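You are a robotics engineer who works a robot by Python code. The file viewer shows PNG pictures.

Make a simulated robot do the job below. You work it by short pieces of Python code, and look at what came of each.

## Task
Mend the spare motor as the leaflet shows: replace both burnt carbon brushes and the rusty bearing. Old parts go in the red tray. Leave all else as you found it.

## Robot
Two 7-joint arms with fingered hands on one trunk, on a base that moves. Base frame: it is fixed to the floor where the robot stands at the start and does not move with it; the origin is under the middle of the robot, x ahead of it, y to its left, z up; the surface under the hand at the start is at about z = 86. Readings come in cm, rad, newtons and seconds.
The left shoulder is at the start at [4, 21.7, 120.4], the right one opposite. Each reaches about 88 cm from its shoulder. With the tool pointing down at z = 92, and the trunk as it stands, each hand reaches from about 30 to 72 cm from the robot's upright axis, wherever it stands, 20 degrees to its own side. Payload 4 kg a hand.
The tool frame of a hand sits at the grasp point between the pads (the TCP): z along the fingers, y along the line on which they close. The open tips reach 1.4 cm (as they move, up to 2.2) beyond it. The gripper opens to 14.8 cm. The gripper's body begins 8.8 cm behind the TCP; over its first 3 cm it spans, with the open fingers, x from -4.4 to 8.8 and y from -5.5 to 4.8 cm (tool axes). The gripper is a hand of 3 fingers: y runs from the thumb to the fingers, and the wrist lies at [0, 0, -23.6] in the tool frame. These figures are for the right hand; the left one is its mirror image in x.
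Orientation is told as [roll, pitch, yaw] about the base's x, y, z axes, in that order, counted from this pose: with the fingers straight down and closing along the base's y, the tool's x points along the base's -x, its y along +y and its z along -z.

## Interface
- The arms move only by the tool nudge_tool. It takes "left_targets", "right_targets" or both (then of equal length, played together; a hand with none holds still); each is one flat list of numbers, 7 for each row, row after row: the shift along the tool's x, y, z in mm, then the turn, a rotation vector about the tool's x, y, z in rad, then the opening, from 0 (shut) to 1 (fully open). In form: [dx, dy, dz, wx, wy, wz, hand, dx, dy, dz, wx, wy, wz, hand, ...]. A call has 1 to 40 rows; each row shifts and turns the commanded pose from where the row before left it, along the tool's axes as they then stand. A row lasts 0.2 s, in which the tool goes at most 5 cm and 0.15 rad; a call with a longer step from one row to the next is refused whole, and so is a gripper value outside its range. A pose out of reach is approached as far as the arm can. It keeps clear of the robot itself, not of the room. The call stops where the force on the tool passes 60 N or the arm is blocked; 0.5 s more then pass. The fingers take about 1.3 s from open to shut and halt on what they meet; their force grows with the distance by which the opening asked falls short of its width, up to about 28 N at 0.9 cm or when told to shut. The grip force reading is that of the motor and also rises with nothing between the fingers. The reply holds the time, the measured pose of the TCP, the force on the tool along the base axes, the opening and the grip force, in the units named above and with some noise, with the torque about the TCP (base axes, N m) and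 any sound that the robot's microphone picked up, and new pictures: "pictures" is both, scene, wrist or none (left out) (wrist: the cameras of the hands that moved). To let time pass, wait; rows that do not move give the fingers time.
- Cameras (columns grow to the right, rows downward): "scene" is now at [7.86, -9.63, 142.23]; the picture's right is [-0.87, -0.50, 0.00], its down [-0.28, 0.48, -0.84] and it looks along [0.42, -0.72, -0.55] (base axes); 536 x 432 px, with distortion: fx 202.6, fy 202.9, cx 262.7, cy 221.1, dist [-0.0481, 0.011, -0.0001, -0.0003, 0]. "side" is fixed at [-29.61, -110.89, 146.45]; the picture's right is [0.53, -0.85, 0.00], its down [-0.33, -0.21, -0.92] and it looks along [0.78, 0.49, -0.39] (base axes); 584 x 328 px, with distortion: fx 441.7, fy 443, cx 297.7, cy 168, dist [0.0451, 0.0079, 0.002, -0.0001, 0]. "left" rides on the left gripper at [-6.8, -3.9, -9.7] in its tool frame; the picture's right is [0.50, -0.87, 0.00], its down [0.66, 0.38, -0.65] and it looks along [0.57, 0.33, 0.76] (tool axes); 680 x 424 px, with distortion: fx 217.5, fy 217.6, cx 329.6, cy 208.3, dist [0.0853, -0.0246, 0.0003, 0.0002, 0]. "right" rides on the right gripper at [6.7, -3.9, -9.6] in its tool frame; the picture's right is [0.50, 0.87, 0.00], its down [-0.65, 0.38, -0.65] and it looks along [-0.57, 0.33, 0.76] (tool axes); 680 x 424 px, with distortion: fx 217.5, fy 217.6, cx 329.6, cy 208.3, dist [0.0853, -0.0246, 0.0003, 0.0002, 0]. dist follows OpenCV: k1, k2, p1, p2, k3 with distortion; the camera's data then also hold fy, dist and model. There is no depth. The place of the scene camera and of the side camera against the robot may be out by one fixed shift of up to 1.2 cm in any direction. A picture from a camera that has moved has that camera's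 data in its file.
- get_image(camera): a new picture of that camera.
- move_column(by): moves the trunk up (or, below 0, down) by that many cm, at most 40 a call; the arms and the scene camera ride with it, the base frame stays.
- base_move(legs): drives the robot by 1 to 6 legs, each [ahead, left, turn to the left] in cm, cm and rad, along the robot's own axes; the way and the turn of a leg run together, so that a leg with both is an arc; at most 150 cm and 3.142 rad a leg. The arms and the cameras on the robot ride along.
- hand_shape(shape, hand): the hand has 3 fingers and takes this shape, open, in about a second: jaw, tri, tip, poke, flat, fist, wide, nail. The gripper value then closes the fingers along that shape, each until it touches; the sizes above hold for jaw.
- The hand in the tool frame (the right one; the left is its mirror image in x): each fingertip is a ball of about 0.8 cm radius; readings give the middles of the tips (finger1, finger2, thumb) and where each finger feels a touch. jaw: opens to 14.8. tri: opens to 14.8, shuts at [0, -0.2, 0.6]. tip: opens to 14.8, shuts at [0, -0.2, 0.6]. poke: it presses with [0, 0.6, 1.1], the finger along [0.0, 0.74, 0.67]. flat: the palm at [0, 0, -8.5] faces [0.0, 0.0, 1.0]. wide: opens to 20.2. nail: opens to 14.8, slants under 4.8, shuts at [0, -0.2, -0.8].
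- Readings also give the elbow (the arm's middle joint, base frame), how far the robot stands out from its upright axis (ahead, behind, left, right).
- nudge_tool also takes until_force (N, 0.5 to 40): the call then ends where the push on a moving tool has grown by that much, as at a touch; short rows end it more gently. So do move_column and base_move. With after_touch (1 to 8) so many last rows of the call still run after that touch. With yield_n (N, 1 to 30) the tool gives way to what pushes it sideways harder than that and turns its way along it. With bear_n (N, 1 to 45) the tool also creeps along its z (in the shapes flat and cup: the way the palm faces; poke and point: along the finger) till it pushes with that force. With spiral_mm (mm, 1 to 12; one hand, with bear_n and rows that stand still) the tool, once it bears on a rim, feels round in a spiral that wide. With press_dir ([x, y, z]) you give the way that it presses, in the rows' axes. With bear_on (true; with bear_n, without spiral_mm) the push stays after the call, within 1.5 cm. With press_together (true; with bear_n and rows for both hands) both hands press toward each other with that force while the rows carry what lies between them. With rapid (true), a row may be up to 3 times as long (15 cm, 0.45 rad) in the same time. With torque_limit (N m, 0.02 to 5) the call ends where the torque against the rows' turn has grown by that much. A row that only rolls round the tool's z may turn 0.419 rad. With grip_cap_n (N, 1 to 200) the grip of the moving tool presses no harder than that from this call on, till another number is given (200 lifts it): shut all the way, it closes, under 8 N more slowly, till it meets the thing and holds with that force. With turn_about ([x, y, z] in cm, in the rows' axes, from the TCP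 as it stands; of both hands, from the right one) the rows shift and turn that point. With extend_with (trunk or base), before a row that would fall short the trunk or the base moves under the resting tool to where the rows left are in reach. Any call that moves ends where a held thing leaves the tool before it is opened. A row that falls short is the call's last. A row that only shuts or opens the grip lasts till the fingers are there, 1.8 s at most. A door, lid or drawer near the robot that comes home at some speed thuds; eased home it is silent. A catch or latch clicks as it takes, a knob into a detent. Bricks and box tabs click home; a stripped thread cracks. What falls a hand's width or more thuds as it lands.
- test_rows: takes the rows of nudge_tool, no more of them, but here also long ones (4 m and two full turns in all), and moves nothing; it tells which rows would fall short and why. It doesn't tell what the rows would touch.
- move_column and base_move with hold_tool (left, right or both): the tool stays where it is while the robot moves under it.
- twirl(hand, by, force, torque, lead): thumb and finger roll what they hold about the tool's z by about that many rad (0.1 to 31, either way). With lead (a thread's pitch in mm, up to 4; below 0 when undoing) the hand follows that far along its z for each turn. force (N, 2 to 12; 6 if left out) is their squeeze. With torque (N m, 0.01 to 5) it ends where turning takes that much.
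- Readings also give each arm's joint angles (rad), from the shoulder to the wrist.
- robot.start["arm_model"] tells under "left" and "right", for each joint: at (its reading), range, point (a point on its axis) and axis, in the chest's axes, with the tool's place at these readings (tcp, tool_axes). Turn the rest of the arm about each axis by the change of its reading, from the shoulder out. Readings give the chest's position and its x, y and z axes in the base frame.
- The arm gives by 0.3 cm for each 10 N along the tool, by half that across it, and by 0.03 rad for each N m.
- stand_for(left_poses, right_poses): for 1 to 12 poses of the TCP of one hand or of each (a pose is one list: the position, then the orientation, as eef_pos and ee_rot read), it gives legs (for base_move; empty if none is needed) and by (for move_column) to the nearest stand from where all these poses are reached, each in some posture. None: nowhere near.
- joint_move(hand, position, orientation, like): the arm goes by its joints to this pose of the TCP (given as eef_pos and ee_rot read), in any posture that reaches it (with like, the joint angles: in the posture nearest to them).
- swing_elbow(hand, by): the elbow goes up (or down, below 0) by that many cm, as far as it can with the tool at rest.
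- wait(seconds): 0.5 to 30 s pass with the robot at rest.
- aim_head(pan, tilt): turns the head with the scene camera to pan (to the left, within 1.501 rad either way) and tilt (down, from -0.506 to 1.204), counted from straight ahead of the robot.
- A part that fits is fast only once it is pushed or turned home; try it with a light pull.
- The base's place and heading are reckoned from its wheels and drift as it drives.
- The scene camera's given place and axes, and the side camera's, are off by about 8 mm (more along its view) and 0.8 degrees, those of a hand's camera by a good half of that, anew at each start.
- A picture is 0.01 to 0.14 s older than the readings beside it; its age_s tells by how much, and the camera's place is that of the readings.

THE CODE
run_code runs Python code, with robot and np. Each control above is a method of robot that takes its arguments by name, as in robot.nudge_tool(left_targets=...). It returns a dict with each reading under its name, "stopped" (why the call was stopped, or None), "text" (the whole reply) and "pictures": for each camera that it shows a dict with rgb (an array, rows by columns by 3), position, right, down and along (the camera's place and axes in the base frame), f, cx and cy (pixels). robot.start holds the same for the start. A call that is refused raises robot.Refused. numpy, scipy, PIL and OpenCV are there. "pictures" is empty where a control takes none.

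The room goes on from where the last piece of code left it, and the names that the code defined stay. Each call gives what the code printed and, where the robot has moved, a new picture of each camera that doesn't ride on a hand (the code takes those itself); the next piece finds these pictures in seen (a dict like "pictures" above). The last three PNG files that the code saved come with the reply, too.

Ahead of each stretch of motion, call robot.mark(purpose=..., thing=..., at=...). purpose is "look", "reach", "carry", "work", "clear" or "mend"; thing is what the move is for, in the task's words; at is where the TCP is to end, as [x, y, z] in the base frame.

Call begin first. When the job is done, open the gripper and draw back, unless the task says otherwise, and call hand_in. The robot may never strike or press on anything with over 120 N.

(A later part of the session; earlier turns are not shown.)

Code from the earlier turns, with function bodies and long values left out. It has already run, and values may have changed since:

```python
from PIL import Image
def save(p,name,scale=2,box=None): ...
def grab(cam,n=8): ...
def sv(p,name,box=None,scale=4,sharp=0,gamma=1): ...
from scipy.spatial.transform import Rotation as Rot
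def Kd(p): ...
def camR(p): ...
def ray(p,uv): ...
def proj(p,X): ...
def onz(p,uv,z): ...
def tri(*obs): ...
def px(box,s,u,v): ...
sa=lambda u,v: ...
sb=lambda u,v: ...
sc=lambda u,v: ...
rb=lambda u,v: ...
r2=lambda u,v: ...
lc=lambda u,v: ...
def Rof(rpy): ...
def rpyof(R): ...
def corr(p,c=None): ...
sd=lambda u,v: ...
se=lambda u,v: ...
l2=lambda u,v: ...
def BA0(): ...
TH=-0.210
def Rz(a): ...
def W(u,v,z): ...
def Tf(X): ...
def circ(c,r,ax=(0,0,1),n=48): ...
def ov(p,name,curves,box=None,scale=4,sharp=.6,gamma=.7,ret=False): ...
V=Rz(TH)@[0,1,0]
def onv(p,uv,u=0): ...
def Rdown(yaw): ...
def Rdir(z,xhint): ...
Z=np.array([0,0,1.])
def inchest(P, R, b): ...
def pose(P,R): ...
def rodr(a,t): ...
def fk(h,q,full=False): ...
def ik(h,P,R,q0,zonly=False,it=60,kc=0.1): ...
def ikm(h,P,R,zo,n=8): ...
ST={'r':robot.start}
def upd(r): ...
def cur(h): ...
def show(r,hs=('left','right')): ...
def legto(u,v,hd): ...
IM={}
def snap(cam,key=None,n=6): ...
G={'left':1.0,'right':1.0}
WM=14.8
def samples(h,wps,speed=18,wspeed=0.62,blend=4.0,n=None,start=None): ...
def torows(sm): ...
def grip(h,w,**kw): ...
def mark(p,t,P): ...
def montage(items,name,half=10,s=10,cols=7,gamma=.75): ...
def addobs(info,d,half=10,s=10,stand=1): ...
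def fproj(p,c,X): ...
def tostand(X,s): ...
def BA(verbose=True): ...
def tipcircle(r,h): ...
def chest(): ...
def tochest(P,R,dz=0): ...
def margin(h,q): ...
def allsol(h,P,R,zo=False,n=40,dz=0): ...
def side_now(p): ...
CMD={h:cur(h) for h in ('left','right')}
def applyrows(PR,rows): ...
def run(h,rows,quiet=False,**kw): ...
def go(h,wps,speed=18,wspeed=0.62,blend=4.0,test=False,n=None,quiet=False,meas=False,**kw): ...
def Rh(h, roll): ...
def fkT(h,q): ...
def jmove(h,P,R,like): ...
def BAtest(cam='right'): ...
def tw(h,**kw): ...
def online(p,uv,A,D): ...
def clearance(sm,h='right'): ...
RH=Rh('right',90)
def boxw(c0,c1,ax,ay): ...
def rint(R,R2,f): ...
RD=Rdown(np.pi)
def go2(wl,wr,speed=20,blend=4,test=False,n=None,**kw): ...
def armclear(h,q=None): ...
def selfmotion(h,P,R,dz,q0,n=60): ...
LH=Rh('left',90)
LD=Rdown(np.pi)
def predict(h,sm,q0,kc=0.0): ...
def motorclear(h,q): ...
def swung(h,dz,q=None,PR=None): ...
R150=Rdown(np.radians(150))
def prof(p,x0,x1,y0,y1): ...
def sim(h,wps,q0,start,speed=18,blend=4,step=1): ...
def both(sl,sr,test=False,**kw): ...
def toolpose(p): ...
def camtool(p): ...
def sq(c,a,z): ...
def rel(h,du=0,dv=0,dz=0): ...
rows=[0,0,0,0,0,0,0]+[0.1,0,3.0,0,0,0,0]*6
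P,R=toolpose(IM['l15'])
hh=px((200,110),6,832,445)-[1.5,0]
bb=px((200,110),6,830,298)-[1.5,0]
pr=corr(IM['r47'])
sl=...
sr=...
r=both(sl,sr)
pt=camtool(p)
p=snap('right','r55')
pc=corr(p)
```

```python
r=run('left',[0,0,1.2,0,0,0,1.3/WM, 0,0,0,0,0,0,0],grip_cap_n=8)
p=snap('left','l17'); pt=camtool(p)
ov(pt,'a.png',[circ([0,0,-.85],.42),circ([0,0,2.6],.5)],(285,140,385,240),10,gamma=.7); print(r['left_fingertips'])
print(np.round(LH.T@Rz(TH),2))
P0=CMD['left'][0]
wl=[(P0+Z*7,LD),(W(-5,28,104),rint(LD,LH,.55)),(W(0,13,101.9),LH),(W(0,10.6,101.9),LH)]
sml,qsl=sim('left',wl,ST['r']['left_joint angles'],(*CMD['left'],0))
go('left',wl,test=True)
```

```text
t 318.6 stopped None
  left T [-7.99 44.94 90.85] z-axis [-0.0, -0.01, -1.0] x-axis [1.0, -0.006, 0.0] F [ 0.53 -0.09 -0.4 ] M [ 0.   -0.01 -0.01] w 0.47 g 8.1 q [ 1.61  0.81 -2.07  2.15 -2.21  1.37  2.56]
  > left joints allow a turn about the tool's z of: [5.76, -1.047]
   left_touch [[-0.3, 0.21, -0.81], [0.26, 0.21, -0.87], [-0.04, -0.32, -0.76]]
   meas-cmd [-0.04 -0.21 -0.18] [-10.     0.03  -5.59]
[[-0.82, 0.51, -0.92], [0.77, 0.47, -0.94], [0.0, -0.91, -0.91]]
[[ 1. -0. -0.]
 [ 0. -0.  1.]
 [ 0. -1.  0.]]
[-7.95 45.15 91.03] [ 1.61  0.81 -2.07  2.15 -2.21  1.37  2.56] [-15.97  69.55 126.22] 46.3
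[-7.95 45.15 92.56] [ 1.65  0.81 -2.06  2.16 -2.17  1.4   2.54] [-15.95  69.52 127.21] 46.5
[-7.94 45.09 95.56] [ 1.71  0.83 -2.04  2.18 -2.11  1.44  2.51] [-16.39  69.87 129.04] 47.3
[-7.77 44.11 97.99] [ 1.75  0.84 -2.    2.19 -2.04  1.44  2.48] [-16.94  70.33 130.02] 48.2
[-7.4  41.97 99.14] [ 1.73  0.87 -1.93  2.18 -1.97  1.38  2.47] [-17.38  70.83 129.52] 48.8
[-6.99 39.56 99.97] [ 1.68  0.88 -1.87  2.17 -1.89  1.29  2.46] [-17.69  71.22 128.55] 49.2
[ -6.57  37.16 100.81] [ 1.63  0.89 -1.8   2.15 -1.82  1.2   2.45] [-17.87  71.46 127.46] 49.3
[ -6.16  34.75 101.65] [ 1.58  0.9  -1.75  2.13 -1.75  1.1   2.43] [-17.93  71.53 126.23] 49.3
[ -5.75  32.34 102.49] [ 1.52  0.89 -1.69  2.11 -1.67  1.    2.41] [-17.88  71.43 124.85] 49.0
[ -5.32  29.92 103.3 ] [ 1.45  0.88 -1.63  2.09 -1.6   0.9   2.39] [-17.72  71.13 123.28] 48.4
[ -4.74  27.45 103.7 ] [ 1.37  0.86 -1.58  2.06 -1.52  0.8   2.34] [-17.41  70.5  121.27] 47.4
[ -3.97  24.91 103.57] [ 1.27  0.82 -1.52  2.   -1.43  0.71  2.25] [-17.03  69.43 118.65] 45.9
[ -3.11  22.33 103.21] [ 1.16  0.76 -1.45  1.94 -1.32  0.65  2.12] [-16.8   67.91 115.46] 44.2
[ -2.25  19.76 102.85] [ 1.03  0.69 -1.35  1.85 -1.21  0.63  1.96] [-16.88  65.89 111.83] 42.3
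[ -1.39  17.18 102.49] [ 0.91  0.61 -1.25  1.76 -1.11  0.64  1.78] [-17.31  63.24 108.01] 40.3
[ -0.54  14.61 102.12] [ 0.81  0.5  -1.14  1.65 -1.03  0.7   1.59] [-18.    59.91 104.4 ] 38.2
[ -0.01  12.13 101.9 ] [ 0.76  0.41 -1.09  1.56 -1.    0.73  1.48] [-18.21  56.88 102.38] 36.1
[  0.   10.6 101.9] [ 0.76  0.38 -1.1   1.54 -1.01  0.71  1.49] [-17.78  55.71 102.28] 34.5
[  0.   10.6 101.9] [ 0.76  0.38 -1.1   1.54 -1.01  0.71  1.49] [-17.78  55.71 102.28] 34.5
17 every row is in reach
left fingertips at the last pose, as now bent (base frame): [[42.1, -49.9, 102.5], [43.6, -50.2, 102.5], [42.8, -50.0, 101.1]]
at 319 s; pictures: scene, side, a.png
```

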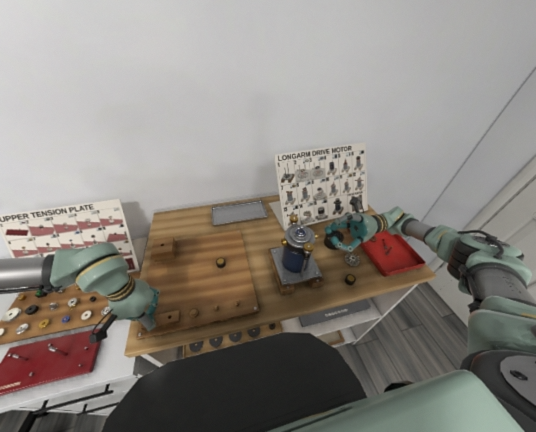

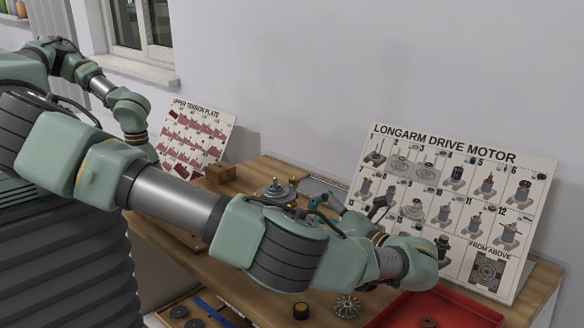

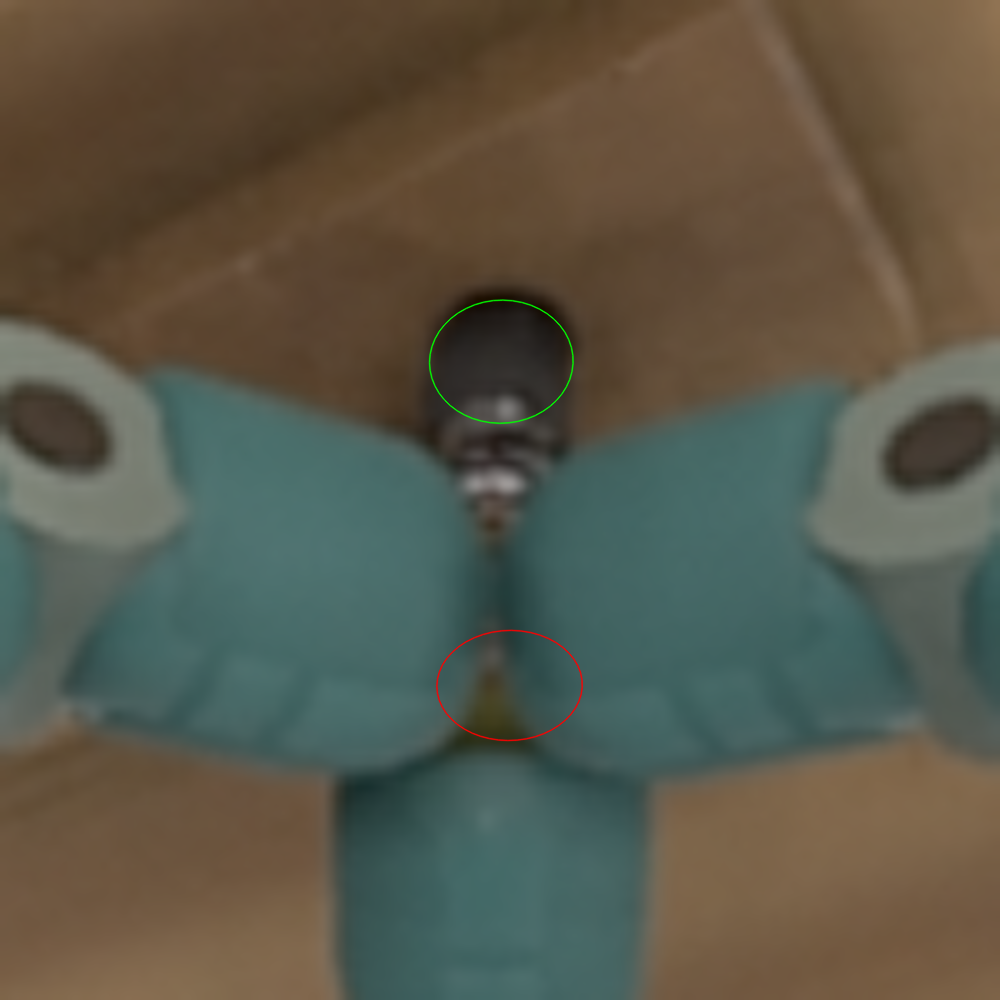

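```python
# noise-free camera poses in the tool frame
CT={}
for h in('left','right'):
    Ps=[];Rs=[]
    for k,p in IM.items():
        if p.get('cam')==h and 'st' in p:
            P,R=toolpose(p); Ps.append(R.T@(np.array(p['position'])-P)); Rs.append(R.T@np.array([p['right'],p['down'],p['along']]).T)
    Ps=np.array(Ps); CT[h]=(np.median(Ps,0),Rot.from_matrix(np.array(Rs)).mean().as_matrix()); print(h,len(Ps),CT[h][0],Ps.std(0))
def camtool(p):
    q=dict(p); q['position']=CT[p['cam']][0]; q['right'],q['down'],q['along']=CT[p['cam']][1].T
    return corr(q)
for k in ['r17','r18','r19','r20','r21','r22']:
    st=IM[k]['st']; print(k,Tf(st['right_eef_pos']),st['right_gripper_width'],st['right_fingertips'],np.round(st['right_joint angles'],2))
for Rx in (RD,R150):
    wr=[(W(-3,-13,102),rint(RH,Rx,.3),4.4),(W(-9.29,-16.38,97),Rx),(W(-9.29,-16.38,91),Rx),(W(-9.29,-16.38,87.65),Rx)]
    sm,qs=sim('right',wr,ST['r']['right_joint angles'],(*CMD['right'],1),step=2)
    go('right',wr,test=True)
```

```text
left 17 [-6.78 -3.91 -9.66] [0.09 0.09 0.08]
right 55 [ 6.67 -3.9  -9.68] [0.09 0.1  0.09]
r17 [ -9.29 -16.38  87.65] 2.73 [[1.74, 1.08, 0.58], [-1.76, 1.05, 0.62], [0.02, -2.19, 0.59]] [ 0.68  1.23 -0.78  2.08 -2.51  2.   -0.98]
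r18 [ -0.15  -9.45 101.6 ] 4.75 [[2.01, 1.18, -0.84], [-2.31, 1.31, -0.81], [-0.04, -3.64, -0.23]] [ 0.6   0.94 -0.42  1.15 -1.27  2.07 -2.26]
r19 [ -0.18  -7.37 101.61] 1.58 [[1.25, 0.86, -0.93], [-1.29, 0.77, -0.93], [-0.1, -1.6, -0.83]] [ 0.57  0.92 -0.39  1.23 -1.24  1.98 -2.18]
r20 [  0.01  -5.25 101.64] 1.62 [[1.42, 0.77, -0.82], [-1.33, 0.85, -0.94], [-0.1, -1.6, -0.83]] [ 0.55  0.89 -0.37  1.3  -1.23  1.9  -2.1 ]
r21 [  0.11  -5.11 101.76] 1.04 [[1.31, 0.78, -0.74], [-0.79, 0.44, -0.85], [-0.06, -1.45, -0.72]] [ 0.55  0.89 -0.38  1.3  -1.23  1.9  -2.1 ]
r22 [ -0.02  -5.26 101.54] 0.97 [[1.38, 0.69, -0.8], [-0.82, 0.37, -0.91], [-0.06, -1.45, -0.72]] [ 0.55  0.9  -0.38  1.29 -1.23  1.91 -2.11]
[  0.16 -10.1  101.57] [ 0.92  1.01 -1.31  0.93 -0.82  2.04 -2.7 ] [-24.9  -27.94 114.22] 31.4
[ -0.9  -11.08 101.71] [ 0.97  1.09 -1.34  1.03 -0.87  1.91 -2.59] [-26.25 -29.5  116.31] 33.0
[ -2.53 -12.55 101.89] [ 1.06  1.22 -1.36  1.24 -0.99  1.72 -2.38] [-29.   -31.73 119.73] 34.6
[ -3.99 -13.53 101.21] [ 1.14  1.3  -1.38  1.43 -1.16  1.58 -2.15] [-31.12 -32.92 122.03] 33.7
[ -5.38 -14.28 100.11] [ 1.22  1.35 -1.41  1.62 -1.4   1.51 -1.91] [-32.5  -33.52 123.44] 31.8
[ -6.77 -15.02  99.01] [ 1.28  1.37 -1.43  1.8  -1.68  1.51 -1.68] [-33.04 -33.74 124.22] 29.2
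[ -8.15 -15.77  97.91] [ 1.33  1.36 -1.48  1.96 -1.98  1.61 -1.47] [-32.54 -33.61 124.46] 26.0
[ -9.24 -16.35  95.54] [ 1.32  1.32 -1.54  2.06 -2.23  1.69 -1.33] [-31.2  -33.15 123.89] 21.9
[ -9.29 -16.38  89.18] [ 1.19  1.27 -1.59  2.   -2.28  1.51 -1.25] [-30.26 -32.56 121.63] 18.3
[ -9.29 -16.38  87.65] [ 1.16  1.26 -1.6   1.98 -2.29  1.47 -1.23] [-30.   -32.37 121.02] 17.7
17 every row is in reach
right fingertips at the last pose, as now bent (base frame): [[29.6, -76.5, 88.5], [26.2, -75.8, 88.5], [28.5, -73.1, 88.5]]
[  0.16 -10.1  101.57] [ 0.92  1.01 -1.31  0.93 -0.82  2.04 -2.7 ] [-24.9  -27.94 114.22] 31.4
[ -0.9  -11.07 101.71] [ 0.95  1.11 -1.33  1.08 -0.81  1.84 -2.51] [-27.12 -30.   116.46] 33.3
[ -2.52 -12.54 101.9 ] [ 1.02  1.27 -1.35  1.32 -0.89  1.58 -2.21] [-30.77 -32.5  120.16] 34.7
[ -3.97 -13.52 101.23] [ 1.1   1.37 -1.37  1.52 -1.07  1.4  -1.89] [-33.34 -33.68 122.62] 33.9
[ -5.35 -14.26 100.13] [ 1.18  1.42 -1.4   1.71 -1.34  1.33 -1.54] [-34.74 -34.15 123.98] 32.0
[ -6.72 -15.    99.04] [ 1.25  1.42 -1.42  1.86 -1.66  1.38 -1.22] [-34.85 -34.21 124.54] 29.4
[ -8.1  -15.74  97.95] [ 1.3   1.39 -1.46  1.99 -1.98  1.55 -0.97] [-33.52 -33.89 124.52] 26.1
[ -9.22 -16.34  95.74] [ 1.31  1.32 -1.52  2.06 -2.23  1.7  -0.81] [-31.33 -33.18 123.83] 22.1
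[ -9.29 -16.38  89.23] [ 1.17  1.27 -1.57  2.   -2.28  1.52 -0.73] [-30.33 -32.57 121.52] 18.3
[ -9.29 -16.38  87.65] [ 1.14  1.26 -1.58  1.98 -2.29  1.48 -0.71] [-30.06 -32.37 120.89] 17.7
17 every row is in reach
right fingertips at the last pose, as now bent (base frame): [[28.7, -77.1, 88.5], [26.1, -74.7, 88.5], [29.4, -73.6, 88.5]]
at 319 s; pictures: scene, side
```

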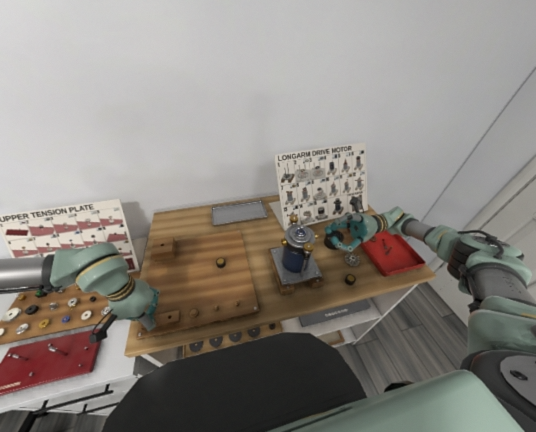

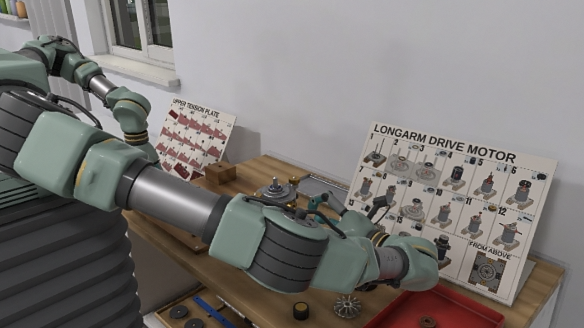

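```python
mark('reach','brush cap',W(-9.29,-16.38,87.65))
r=upd(robot.hand_shape(shape='tip',hand='right')); G['right']=1.0
wr=[(W(-3,-13,102),rint(RH,RD,.3),7),(W(-9.29,-16.38,97),RD,4.4),(W(-9.29,-16.38,91.2),RD)]
P0=CMD['left'][0]
wl=[(P0+Z*7,LD),(W(-5,28,104),rint(LD,LH,.55)),(W(0,13,101.75),LH),(W(0,10.7,101.75),LH)]
sl=samples('left',wl,18,.62,4,start=(P0+Z*1.5,LD,0)); sl=[(P0,CMD['left'][1],0),(P0+Z*.6,LD,0)]+sl
sr=samples('right',wr,18,.62,4,n=len(sl)-1,start=(*CMD['right'],1.0))
sl+= [sl[-1]]
mark('carry','new carbon brush',W(0,5.6,101.6))
r=both(sl,sr)
p=snap('left','l18',n=10); pt=camtool(p); P,R=cur('left'); d=Tf(P)[1]-5.4; print(d)
a=ov(pt,None,[sq((0,0),.8,3.5),circ([0,0,d],.6)],(310,130,360,200),14,ret=True,gamma=.55,sharp=1.0)
b=ov(corr(p),None,[circ(W(0.02,5.4,101.58),1.1,V),circ(W(0.02,5.4,101.58),.6,V)],(310,130,360,200),14,ret=True,gamma=.55,sharp=1.0)
Image.fromarray(np.hstack([a,b])).save('a.png')
p=snap('right','r56'); ov(corr(p),'b.png',[circ(W(-9.29,-16.38,87.9),1.47,Z),circ(W(-9.29,-16.38,86),1.47,Z)],(260,110,400,250),7,gamma=.6)
```

```text
t 324.1 stopped None
  left T [ -0.16  10.39 101.95] z-axis [-0.004, -1.0, 0.006] x-axis [1.0, -0.004, -0.006] F [-0.17  0.78  0.3 ] M [ 0.03 -0.03  0.01] w 0.47 g 7.8 q [ 0.76  0.38 -1.1   1.56 -1.    0.7   1.49]
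  right T [ -9.37 -16.36  91.39] z-axis [-0.001, 0.005, -1.0] x-axis [1.0, 0.002, -0.001] F [ 0.04 -0.2   0.  ] M [ 0.   -0.01  0.02] w 4.32 g 0.1 q [ 1.2   1.3  -1.53  2.05 -2.28  1.59 -1.27]
  > left joints allow a turn about the tool's z of: [4.538, -3.142]
  > right joints allow a turn about the tool's z of: [4.712, -1.745]
   left_touch [[-0.37, 0.18, -0.84], [0.34, 0.19, -0.87], [0.05, -0.23, -0.82]]
   meas-cmd left [-0.16 -0.31  0.2 ]
   meas-cmd right [-0.08  0.02  0.19]
4.994690976979848
at 324 s; pictures: scene, side, a.png, b.png
```

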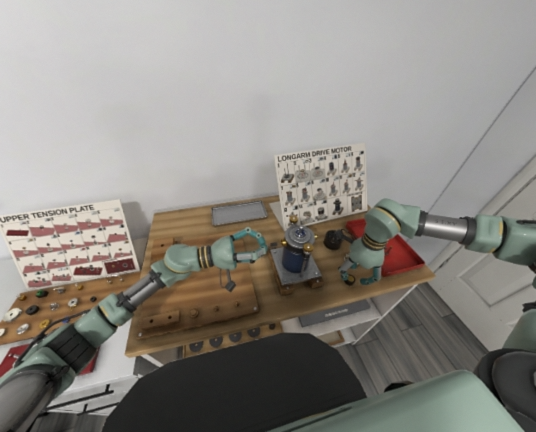

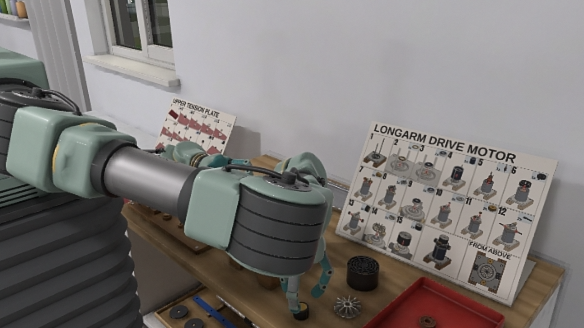

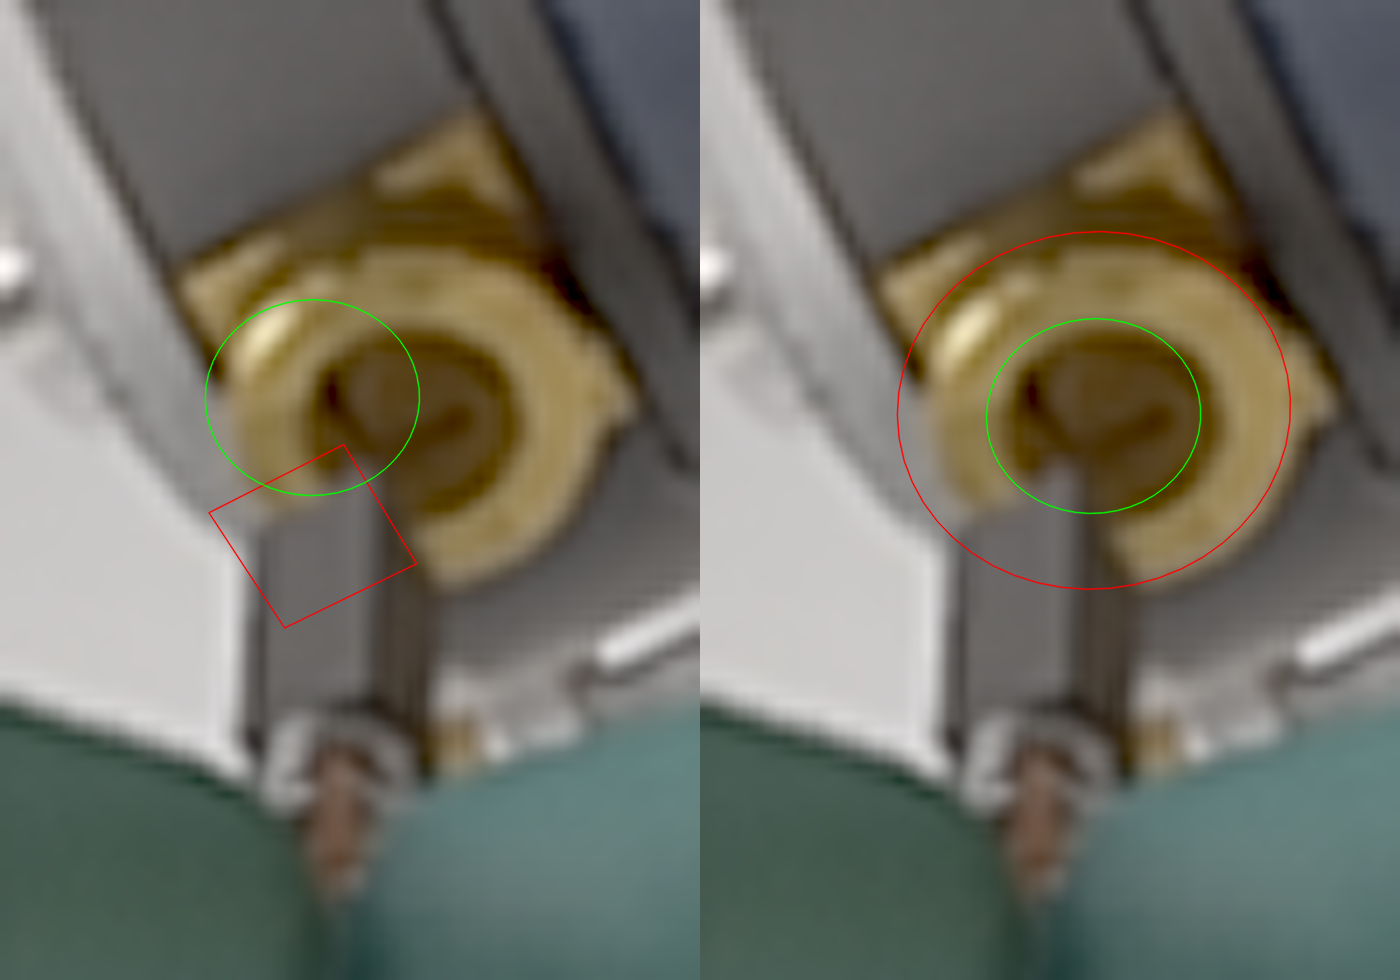

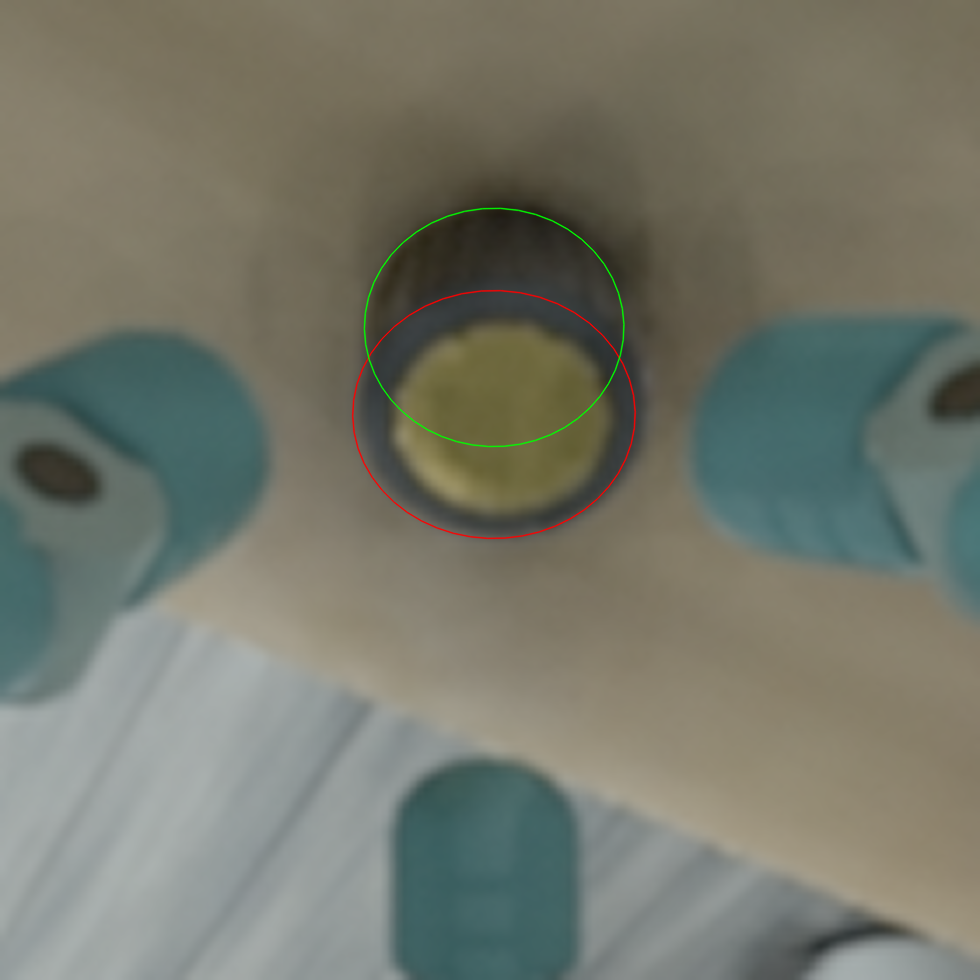

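```python
sl=samples('left',[(rel('left',0.26,-0.5,-0.29),None),(rel('left',0.26,-1.2,-0.29),None)],2,.62,.3,n=6,start=(*CMD['left'],0))
sr=samples('right',[(rel('right',0.1,-0.12,-1.2),None),(rel('right',0.1,-0.12,-3.68),None)],5,.62,.5,n=6,start=(*CMD['right'],G['right']))
r=both(sl,sr)
p=snap('left','l19',n=10); pt=camtool(p); P,R=cur('left'); d=Tf(P)[1]-5.4; print(d)
a=ov(pt,None,[sq((0.05,-0.09),.78,3.4),circ([0.05,-0.09,d],.6)],(310,138,360,208),14,ret=True,gamma=.55,sharp=1.0)
b=ov(pt,None,[],(310,138,360,208),14,ret=True,gamma=.55,sharp=1.0)
Image.fromarray(np.hstack([a,b])).save('a.png')
p=snap('right','r57'); ov(camtool(p),'b.png',[circ([0,-.07,-.25],1.47),circ([0,-.07,1.65],1.47)],(260,130,400,270),7,gamma=.6)
```

```text
t 326.3 stopped None
  left T [  0.03   9.18 101.6 ] z-axis [-0.004, -1.0, 0.006] x-axis [1.0, -0.004, -0.006] F [-0.52 -0.42 -0.4 ] M [ 0.02  0.02 -0.03] w 0.47 g 7.5 q [ 0.76  0.35 -1.11  1.53 -1.    0.7   1.48]
  right T [ -9.55 -16.35  87.53] z-axis [-0.001, 0.005, -1.0] x-axis [1.0, 0.003, -0.001] F [0.38 0.59 0.3 ] M [-0.    0.01  0.  ] w 4.32 g 0.0 q [ 1.12  1.27 -1.55  2.   -2.3   1.49 -1.23]
  > left joints allow a turn about the tool's z of: [4.538, -3.142]
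  > right joints allow a turn about the tool's z of: [4.712, -1.92]
   left_touch [[-0.33, 0.3, -0.9], [0.32, 0.26, -0.88], [-0.01, -0.34, -0.76]]
   meas-cmd left [-0.23 -0.32  0.14]
   meas-cmd right [-0.36  0.15  0.01]
3.7771207588799154
at 326 s; pictures: scene, side, a.png, b.png
```

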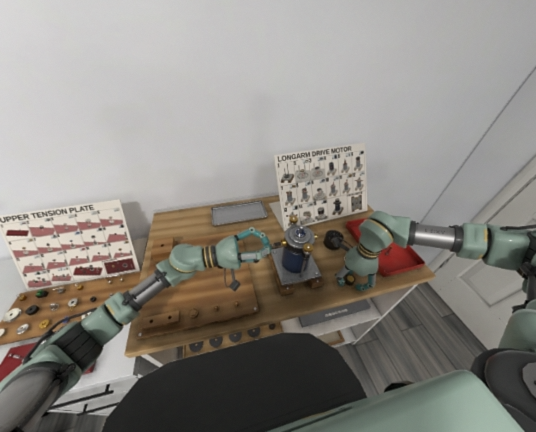

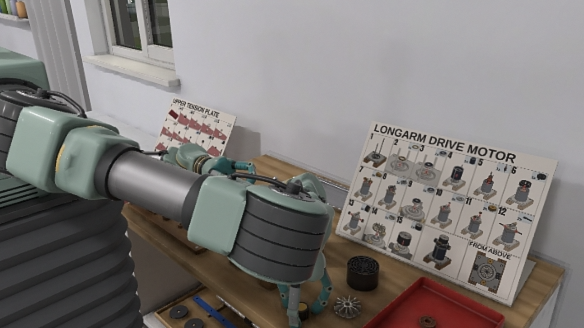

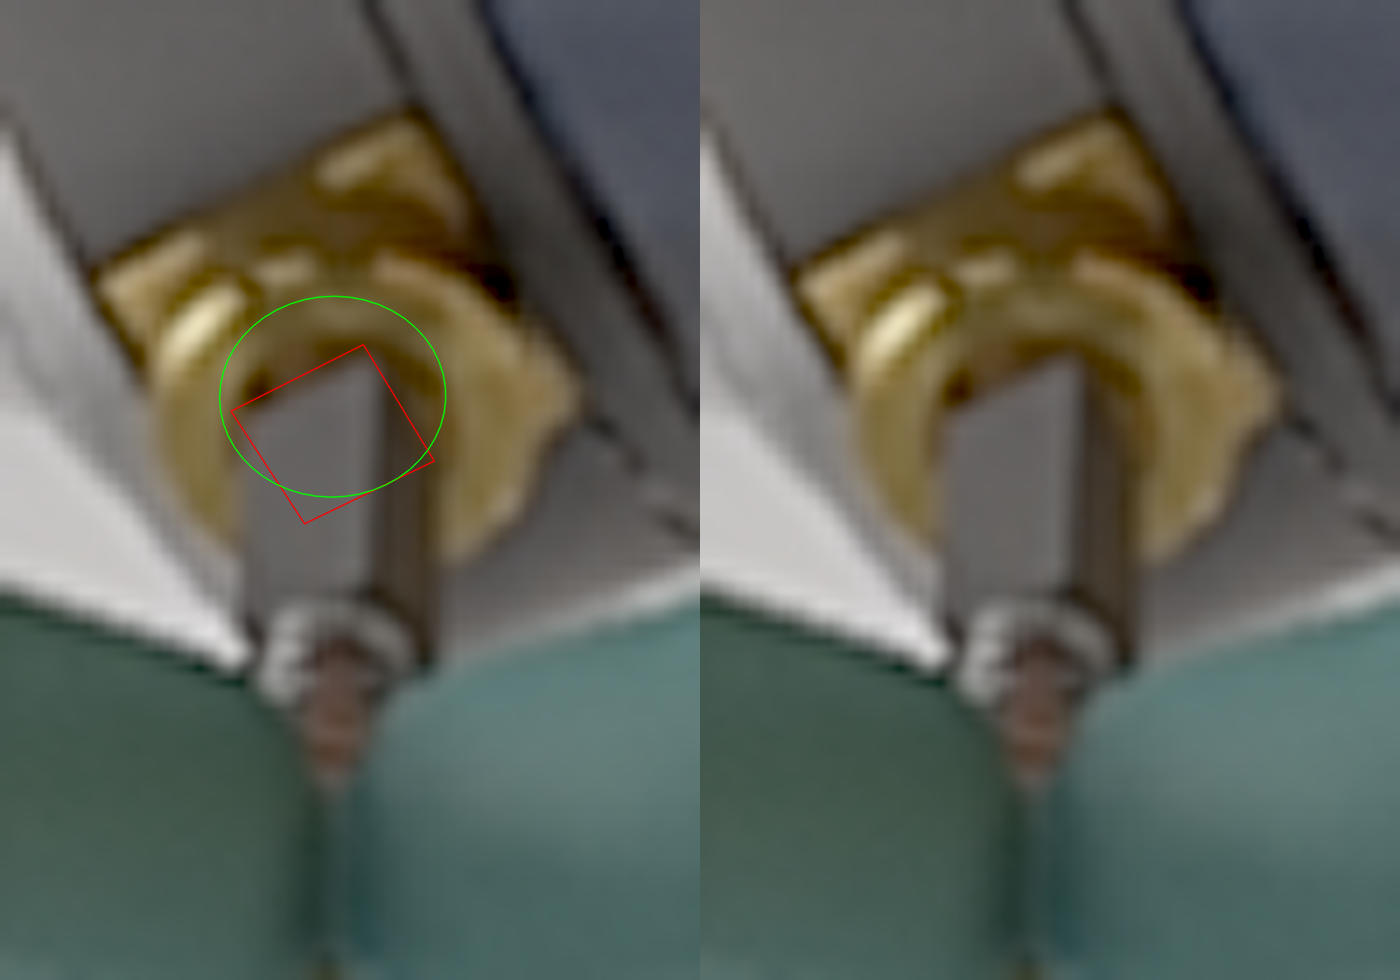

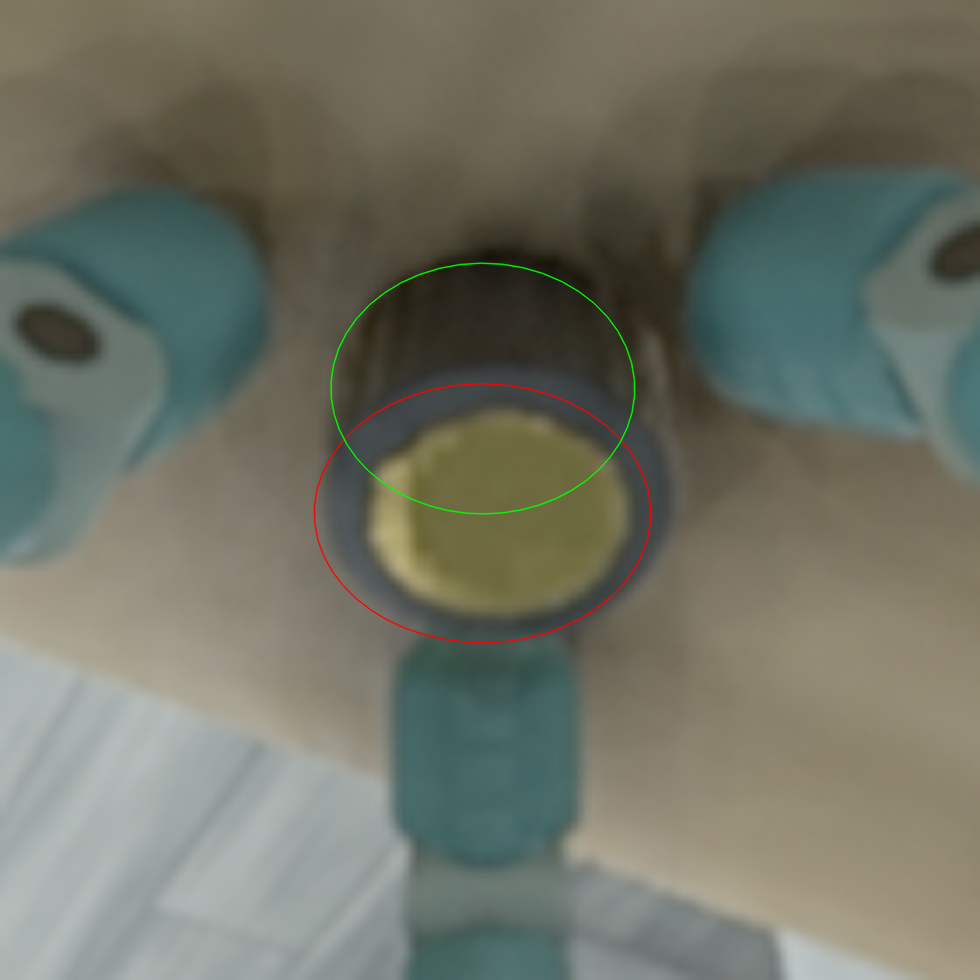

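```python
ims=[]
for k,box in (('l8',(310,150,360,220)),('l12',(310,120,360,190)),('l19',(310,138,360,208))):
    p=IM[k]; P,R=toolpose(p); pt=camtool(p); c=R.T@(W(0,5.4,101.6)-P); ax=R.T@V
    print(k,Tf(P),np.round(c,2),np.array(p['st']['left_contact_force'])@Rz(TH))
    ims.append(ov(pt,None,[circ(c+[.05,-.09,0],1.1,ax),circ(c+[.05,-.09,0],.6,ax),sq((0.05,-0.09),.78,{'l8':-5,'l12':4.0,'l19':3.5}[k])],box,10,ret=True,gamma=.6,sharp=1.0))
Image.fromarray(np.hstack(ims)).save('a.png')
for k in('l9','l10','l11'): print(k,Tf(IM[k]['st']['left_eef_pos']),np.array(IM[k]['st']['left_contact_force'])@Rz(TH))
```

```text
l8 [  0.07   7.39 101.57] [-0.08  0.03  1.99] [ 0.51 -1.43  0.  ]
l12 [  0.03  11.49 101.46] [-0.06  0.14  6.09] [-0.5   0.41 -0.2 ]
l19 [  0.03   9.18 101.6 ] [-0.01 -0.02  3.78] [-0.52 -0.42 -0.4 ]
l9 [  0.11   5.14 101.64] [ 0.11  1.86 -1.1 ]
l10 [  0.16   5.3  101.59] [ 0.29 -0.86  0.2 ]
l11 [ -0.01   5.51 101.64] [-0.35 -0.28  0.1 ]
at 326 s; pictures: a.png
```

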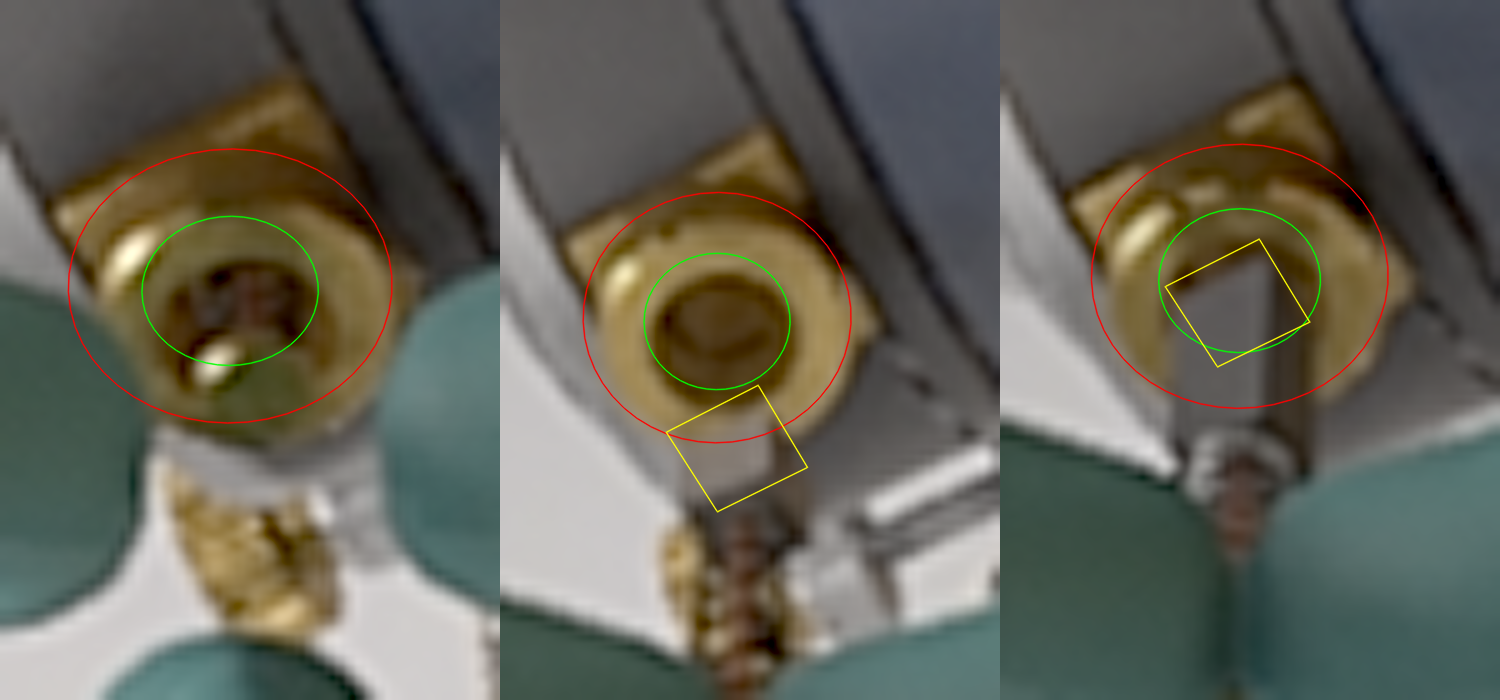

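```python
mark('work','new carbon brush',W(0.05,5.6,101.6))
r=go('left',[(rel('left',0.08,-0.2,0.03),None),(rel('left',0.08,-3.55,0.03),None)],speed=1.8,blend=.1,until_force=3)
p=snap('left','l20',n=6)
sv(p,'a.png',(295,140,375,230),11,sharp=.8,gamma=.6); print(r['left_fingertips'])
```

```text
t 329.2 stopped None
  left T [  0.1    5.59 101.72] z-axis [-0.005, -1.0, 0.007] x-axis [1.0, -0.005, -0.005] F [-0.06 -0.22  0.3 ] M [ 0.01 -0.01  0.04] w 0.48 g 8.1 q [ 0.78  0.27 -1.14  1.49 -1.01  0.65  1.51]
  > left joints allow a turn about the tool's z of: [4.538, -3.142]
   left_touch [[-0.34, 0.3, -0.91], [0.28, 0.35, -0.89], [-0.01, -0.31, -0.81]]
   meas-cmd [-0.24 -0.36  0.23] [-7.19  5.02 -4.57]
[[-0.82, 0.51, -0.92], [0.77, 0.47, -0.94], [0.0, -0.91, -0.91]]
at 329 s; pictures: scene, side, a.png
```

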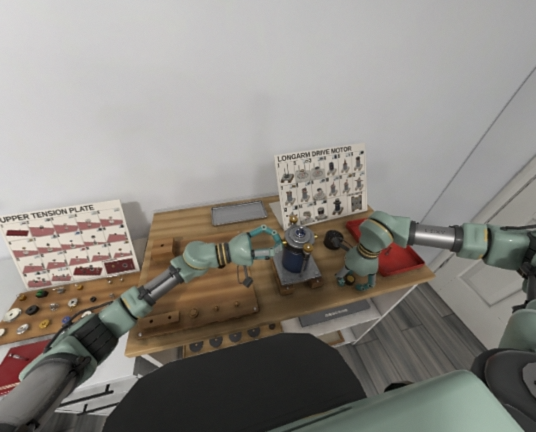

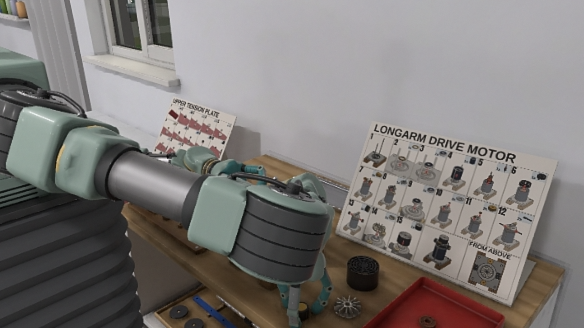

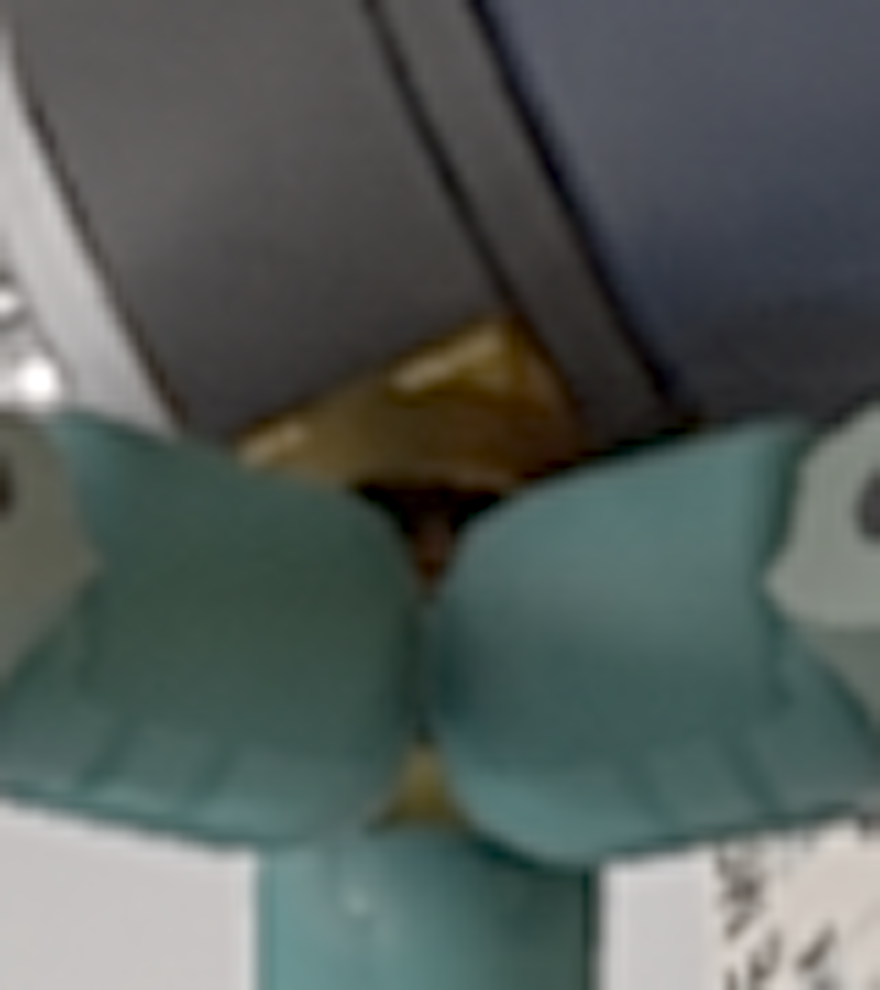

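```python
g=1.3/WM
rows=[0,0,0,0,0,0,g, 0,0,-5,0,0,0,g, 0,0,-7,0,0,0,g, 0,0,-4.5,0,0,0,g, 0,0,0,0,0,0,0]+[0,0,3.0,0,0,0,0]*6
r=run('left',rows,until_force=4)
p=snap('left','l21',n=6)
sv(p,'a.png',(295,140,375,230),11,sharp=.8,gamma=.6); print(r['left_fingertips'])
```

```text
t 333.7 stopped stopped in row 11 (left hand): the force on the tool changed by as much as was asked; the commanded pose now lies on the row's line, as far along as the tool got
  left T [  0.05   5.98 101.7 ] z-axis [-0.005, -1.0, 0.004] x-axis [1.0, -0.005, -0.004] F [0.   1.43 0.1 ] M [ 0.01  0.01 -0.02] w 0.01 g 8.0 q [ 0.79  0.28 -1.14  1.49 -1.    0.65  1.5 ]
  > left joints allow a turn about the tool's z of: [4.538, -3.142]
  > stopped in row 11 (left hand): the force on the tool changed by as much as was asked; the commanded pose now lies on the row's line, as far along as the tool got
   meas-cmd [0. 0. 0.] [0. 0. 0.]
[[-0.6, 0.31, -0.66], [0.57, 0.47, -0.78], [0.11, -0.62, -0.85]]
at 334 s; pictures: scene, side, a.png
```

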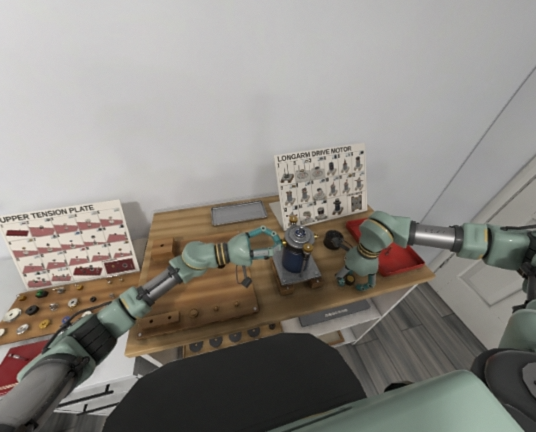

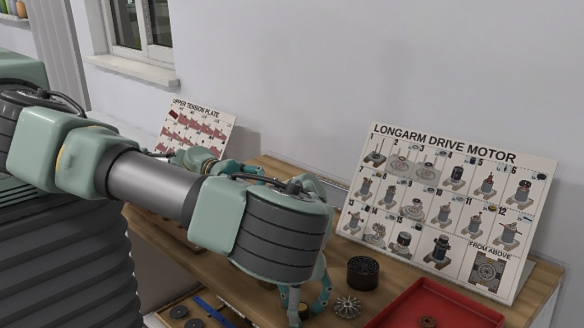

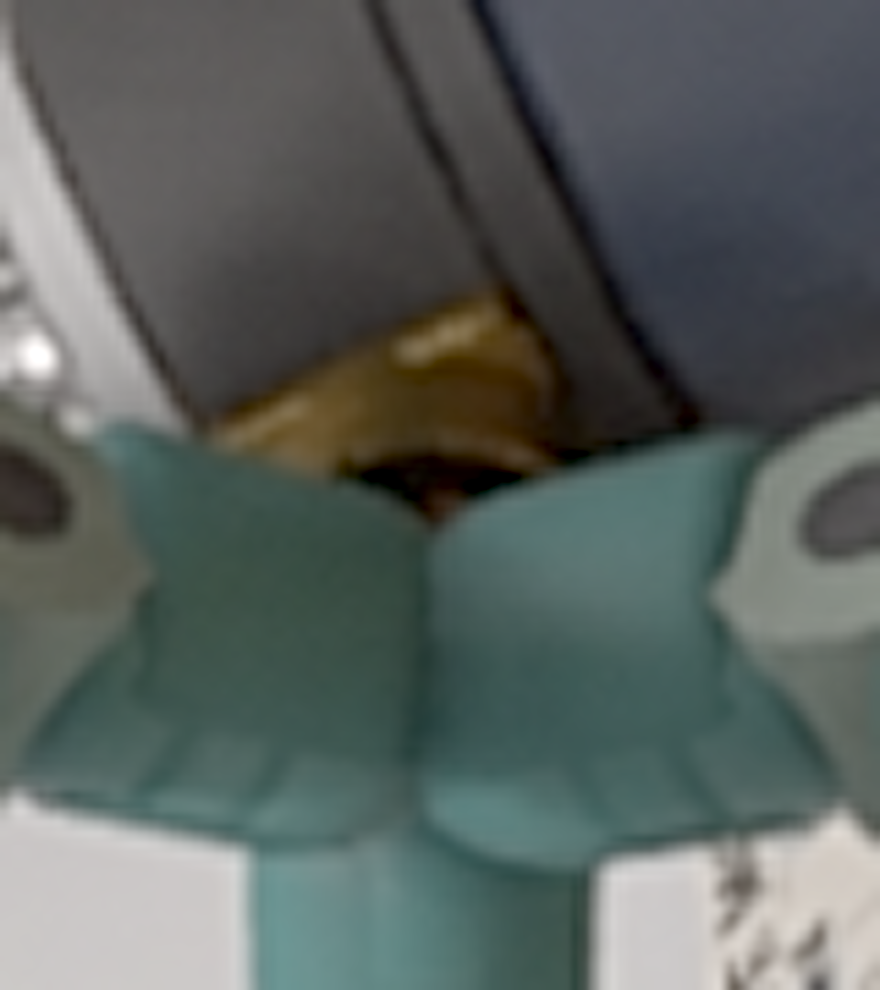

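```python
mark('clear','new carbon brush',rel('left',0,4.5,0))
r=go('left',[(rel('left',0,1.5,0),None,0),(rel('left',0,4.5,0),None,2.5)],speed=9,blend=1)
p=snap('left','l22',n=6)
ov(corr(p),'a.png',[circ(W(0.02,5.4,101.58),1.1,V),circ(W(0.02,6.15,101.58),.42,V)],(295,120,375,210),11,gamma=.6)
mark('reach','brush cap',rel('right',0.16,-0.07,0.05))
r=run('right',[1.7,0.7,-0.6,0,0,0,3.7/WM, 0,0,0,0,0,0,0],grip_cap_n=10)
p=snap('right','r58'); ov(camtool(p),'b.png',[circ([0,-.07,-.3],1.47),circ([0,-.07,1.6],1.47)],(260,130,400,270),7,gamma=.6)
print(r['right_fingertips'],tipcircle(r,'right'))
```

```text
t 335.1 stopped None
  left T [  0.1   10.44 101.56] z-axis [-0.004, -1.0, 0.008] x-axis [1.0, -0.004, -0.004] F [-0.13 -0.34 -0.2 ] M [-0.01 -0.02  0.  ] w 2.39 g 0.1 q [ 0.76  0.38 -1.11  1.54 -0.98  0.71  1.46]
  > left joints allow a turn about the tool's z of: [4.538, -3.142]
   meas-cmd [ 0.05 -0.04 -0.14] [-4.    0.02  1.02]
t 336.6 stopped None
  right T [ -9.18 -16.35  87.72] z-axis [-0.002, 0.004, -1.0] x-axis [1.0, 0.001, -0.002] F [-0.18  0.37 -0.3 ] M [-0.02 -0.01  0.  ] w 2.6 g 10.0 q [ 1.12  1.26 -1.55  1.99 -2.3   1.49 -1.23]
  > right joints allow a turn about the tool's z of: [4.712, -1.745]
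   right_touch [[1.27, 0.96, 0.48], [-1.41, 0.75, 0.55], [0.04, -1.37, 0.55]]
   meas-cmd [-0.16  0.22  0.14] [4.  2.  1.4]
[[1.78, 1.0, 0.42], [-1.95, 1.1, 0.52], [0.0, -1.95, 0.59]] (array([-0.11,  0.13,  0.51]), np.float64(2.081110421570072))
at 337 s; pictures: scene, side, a.png, b.png
```

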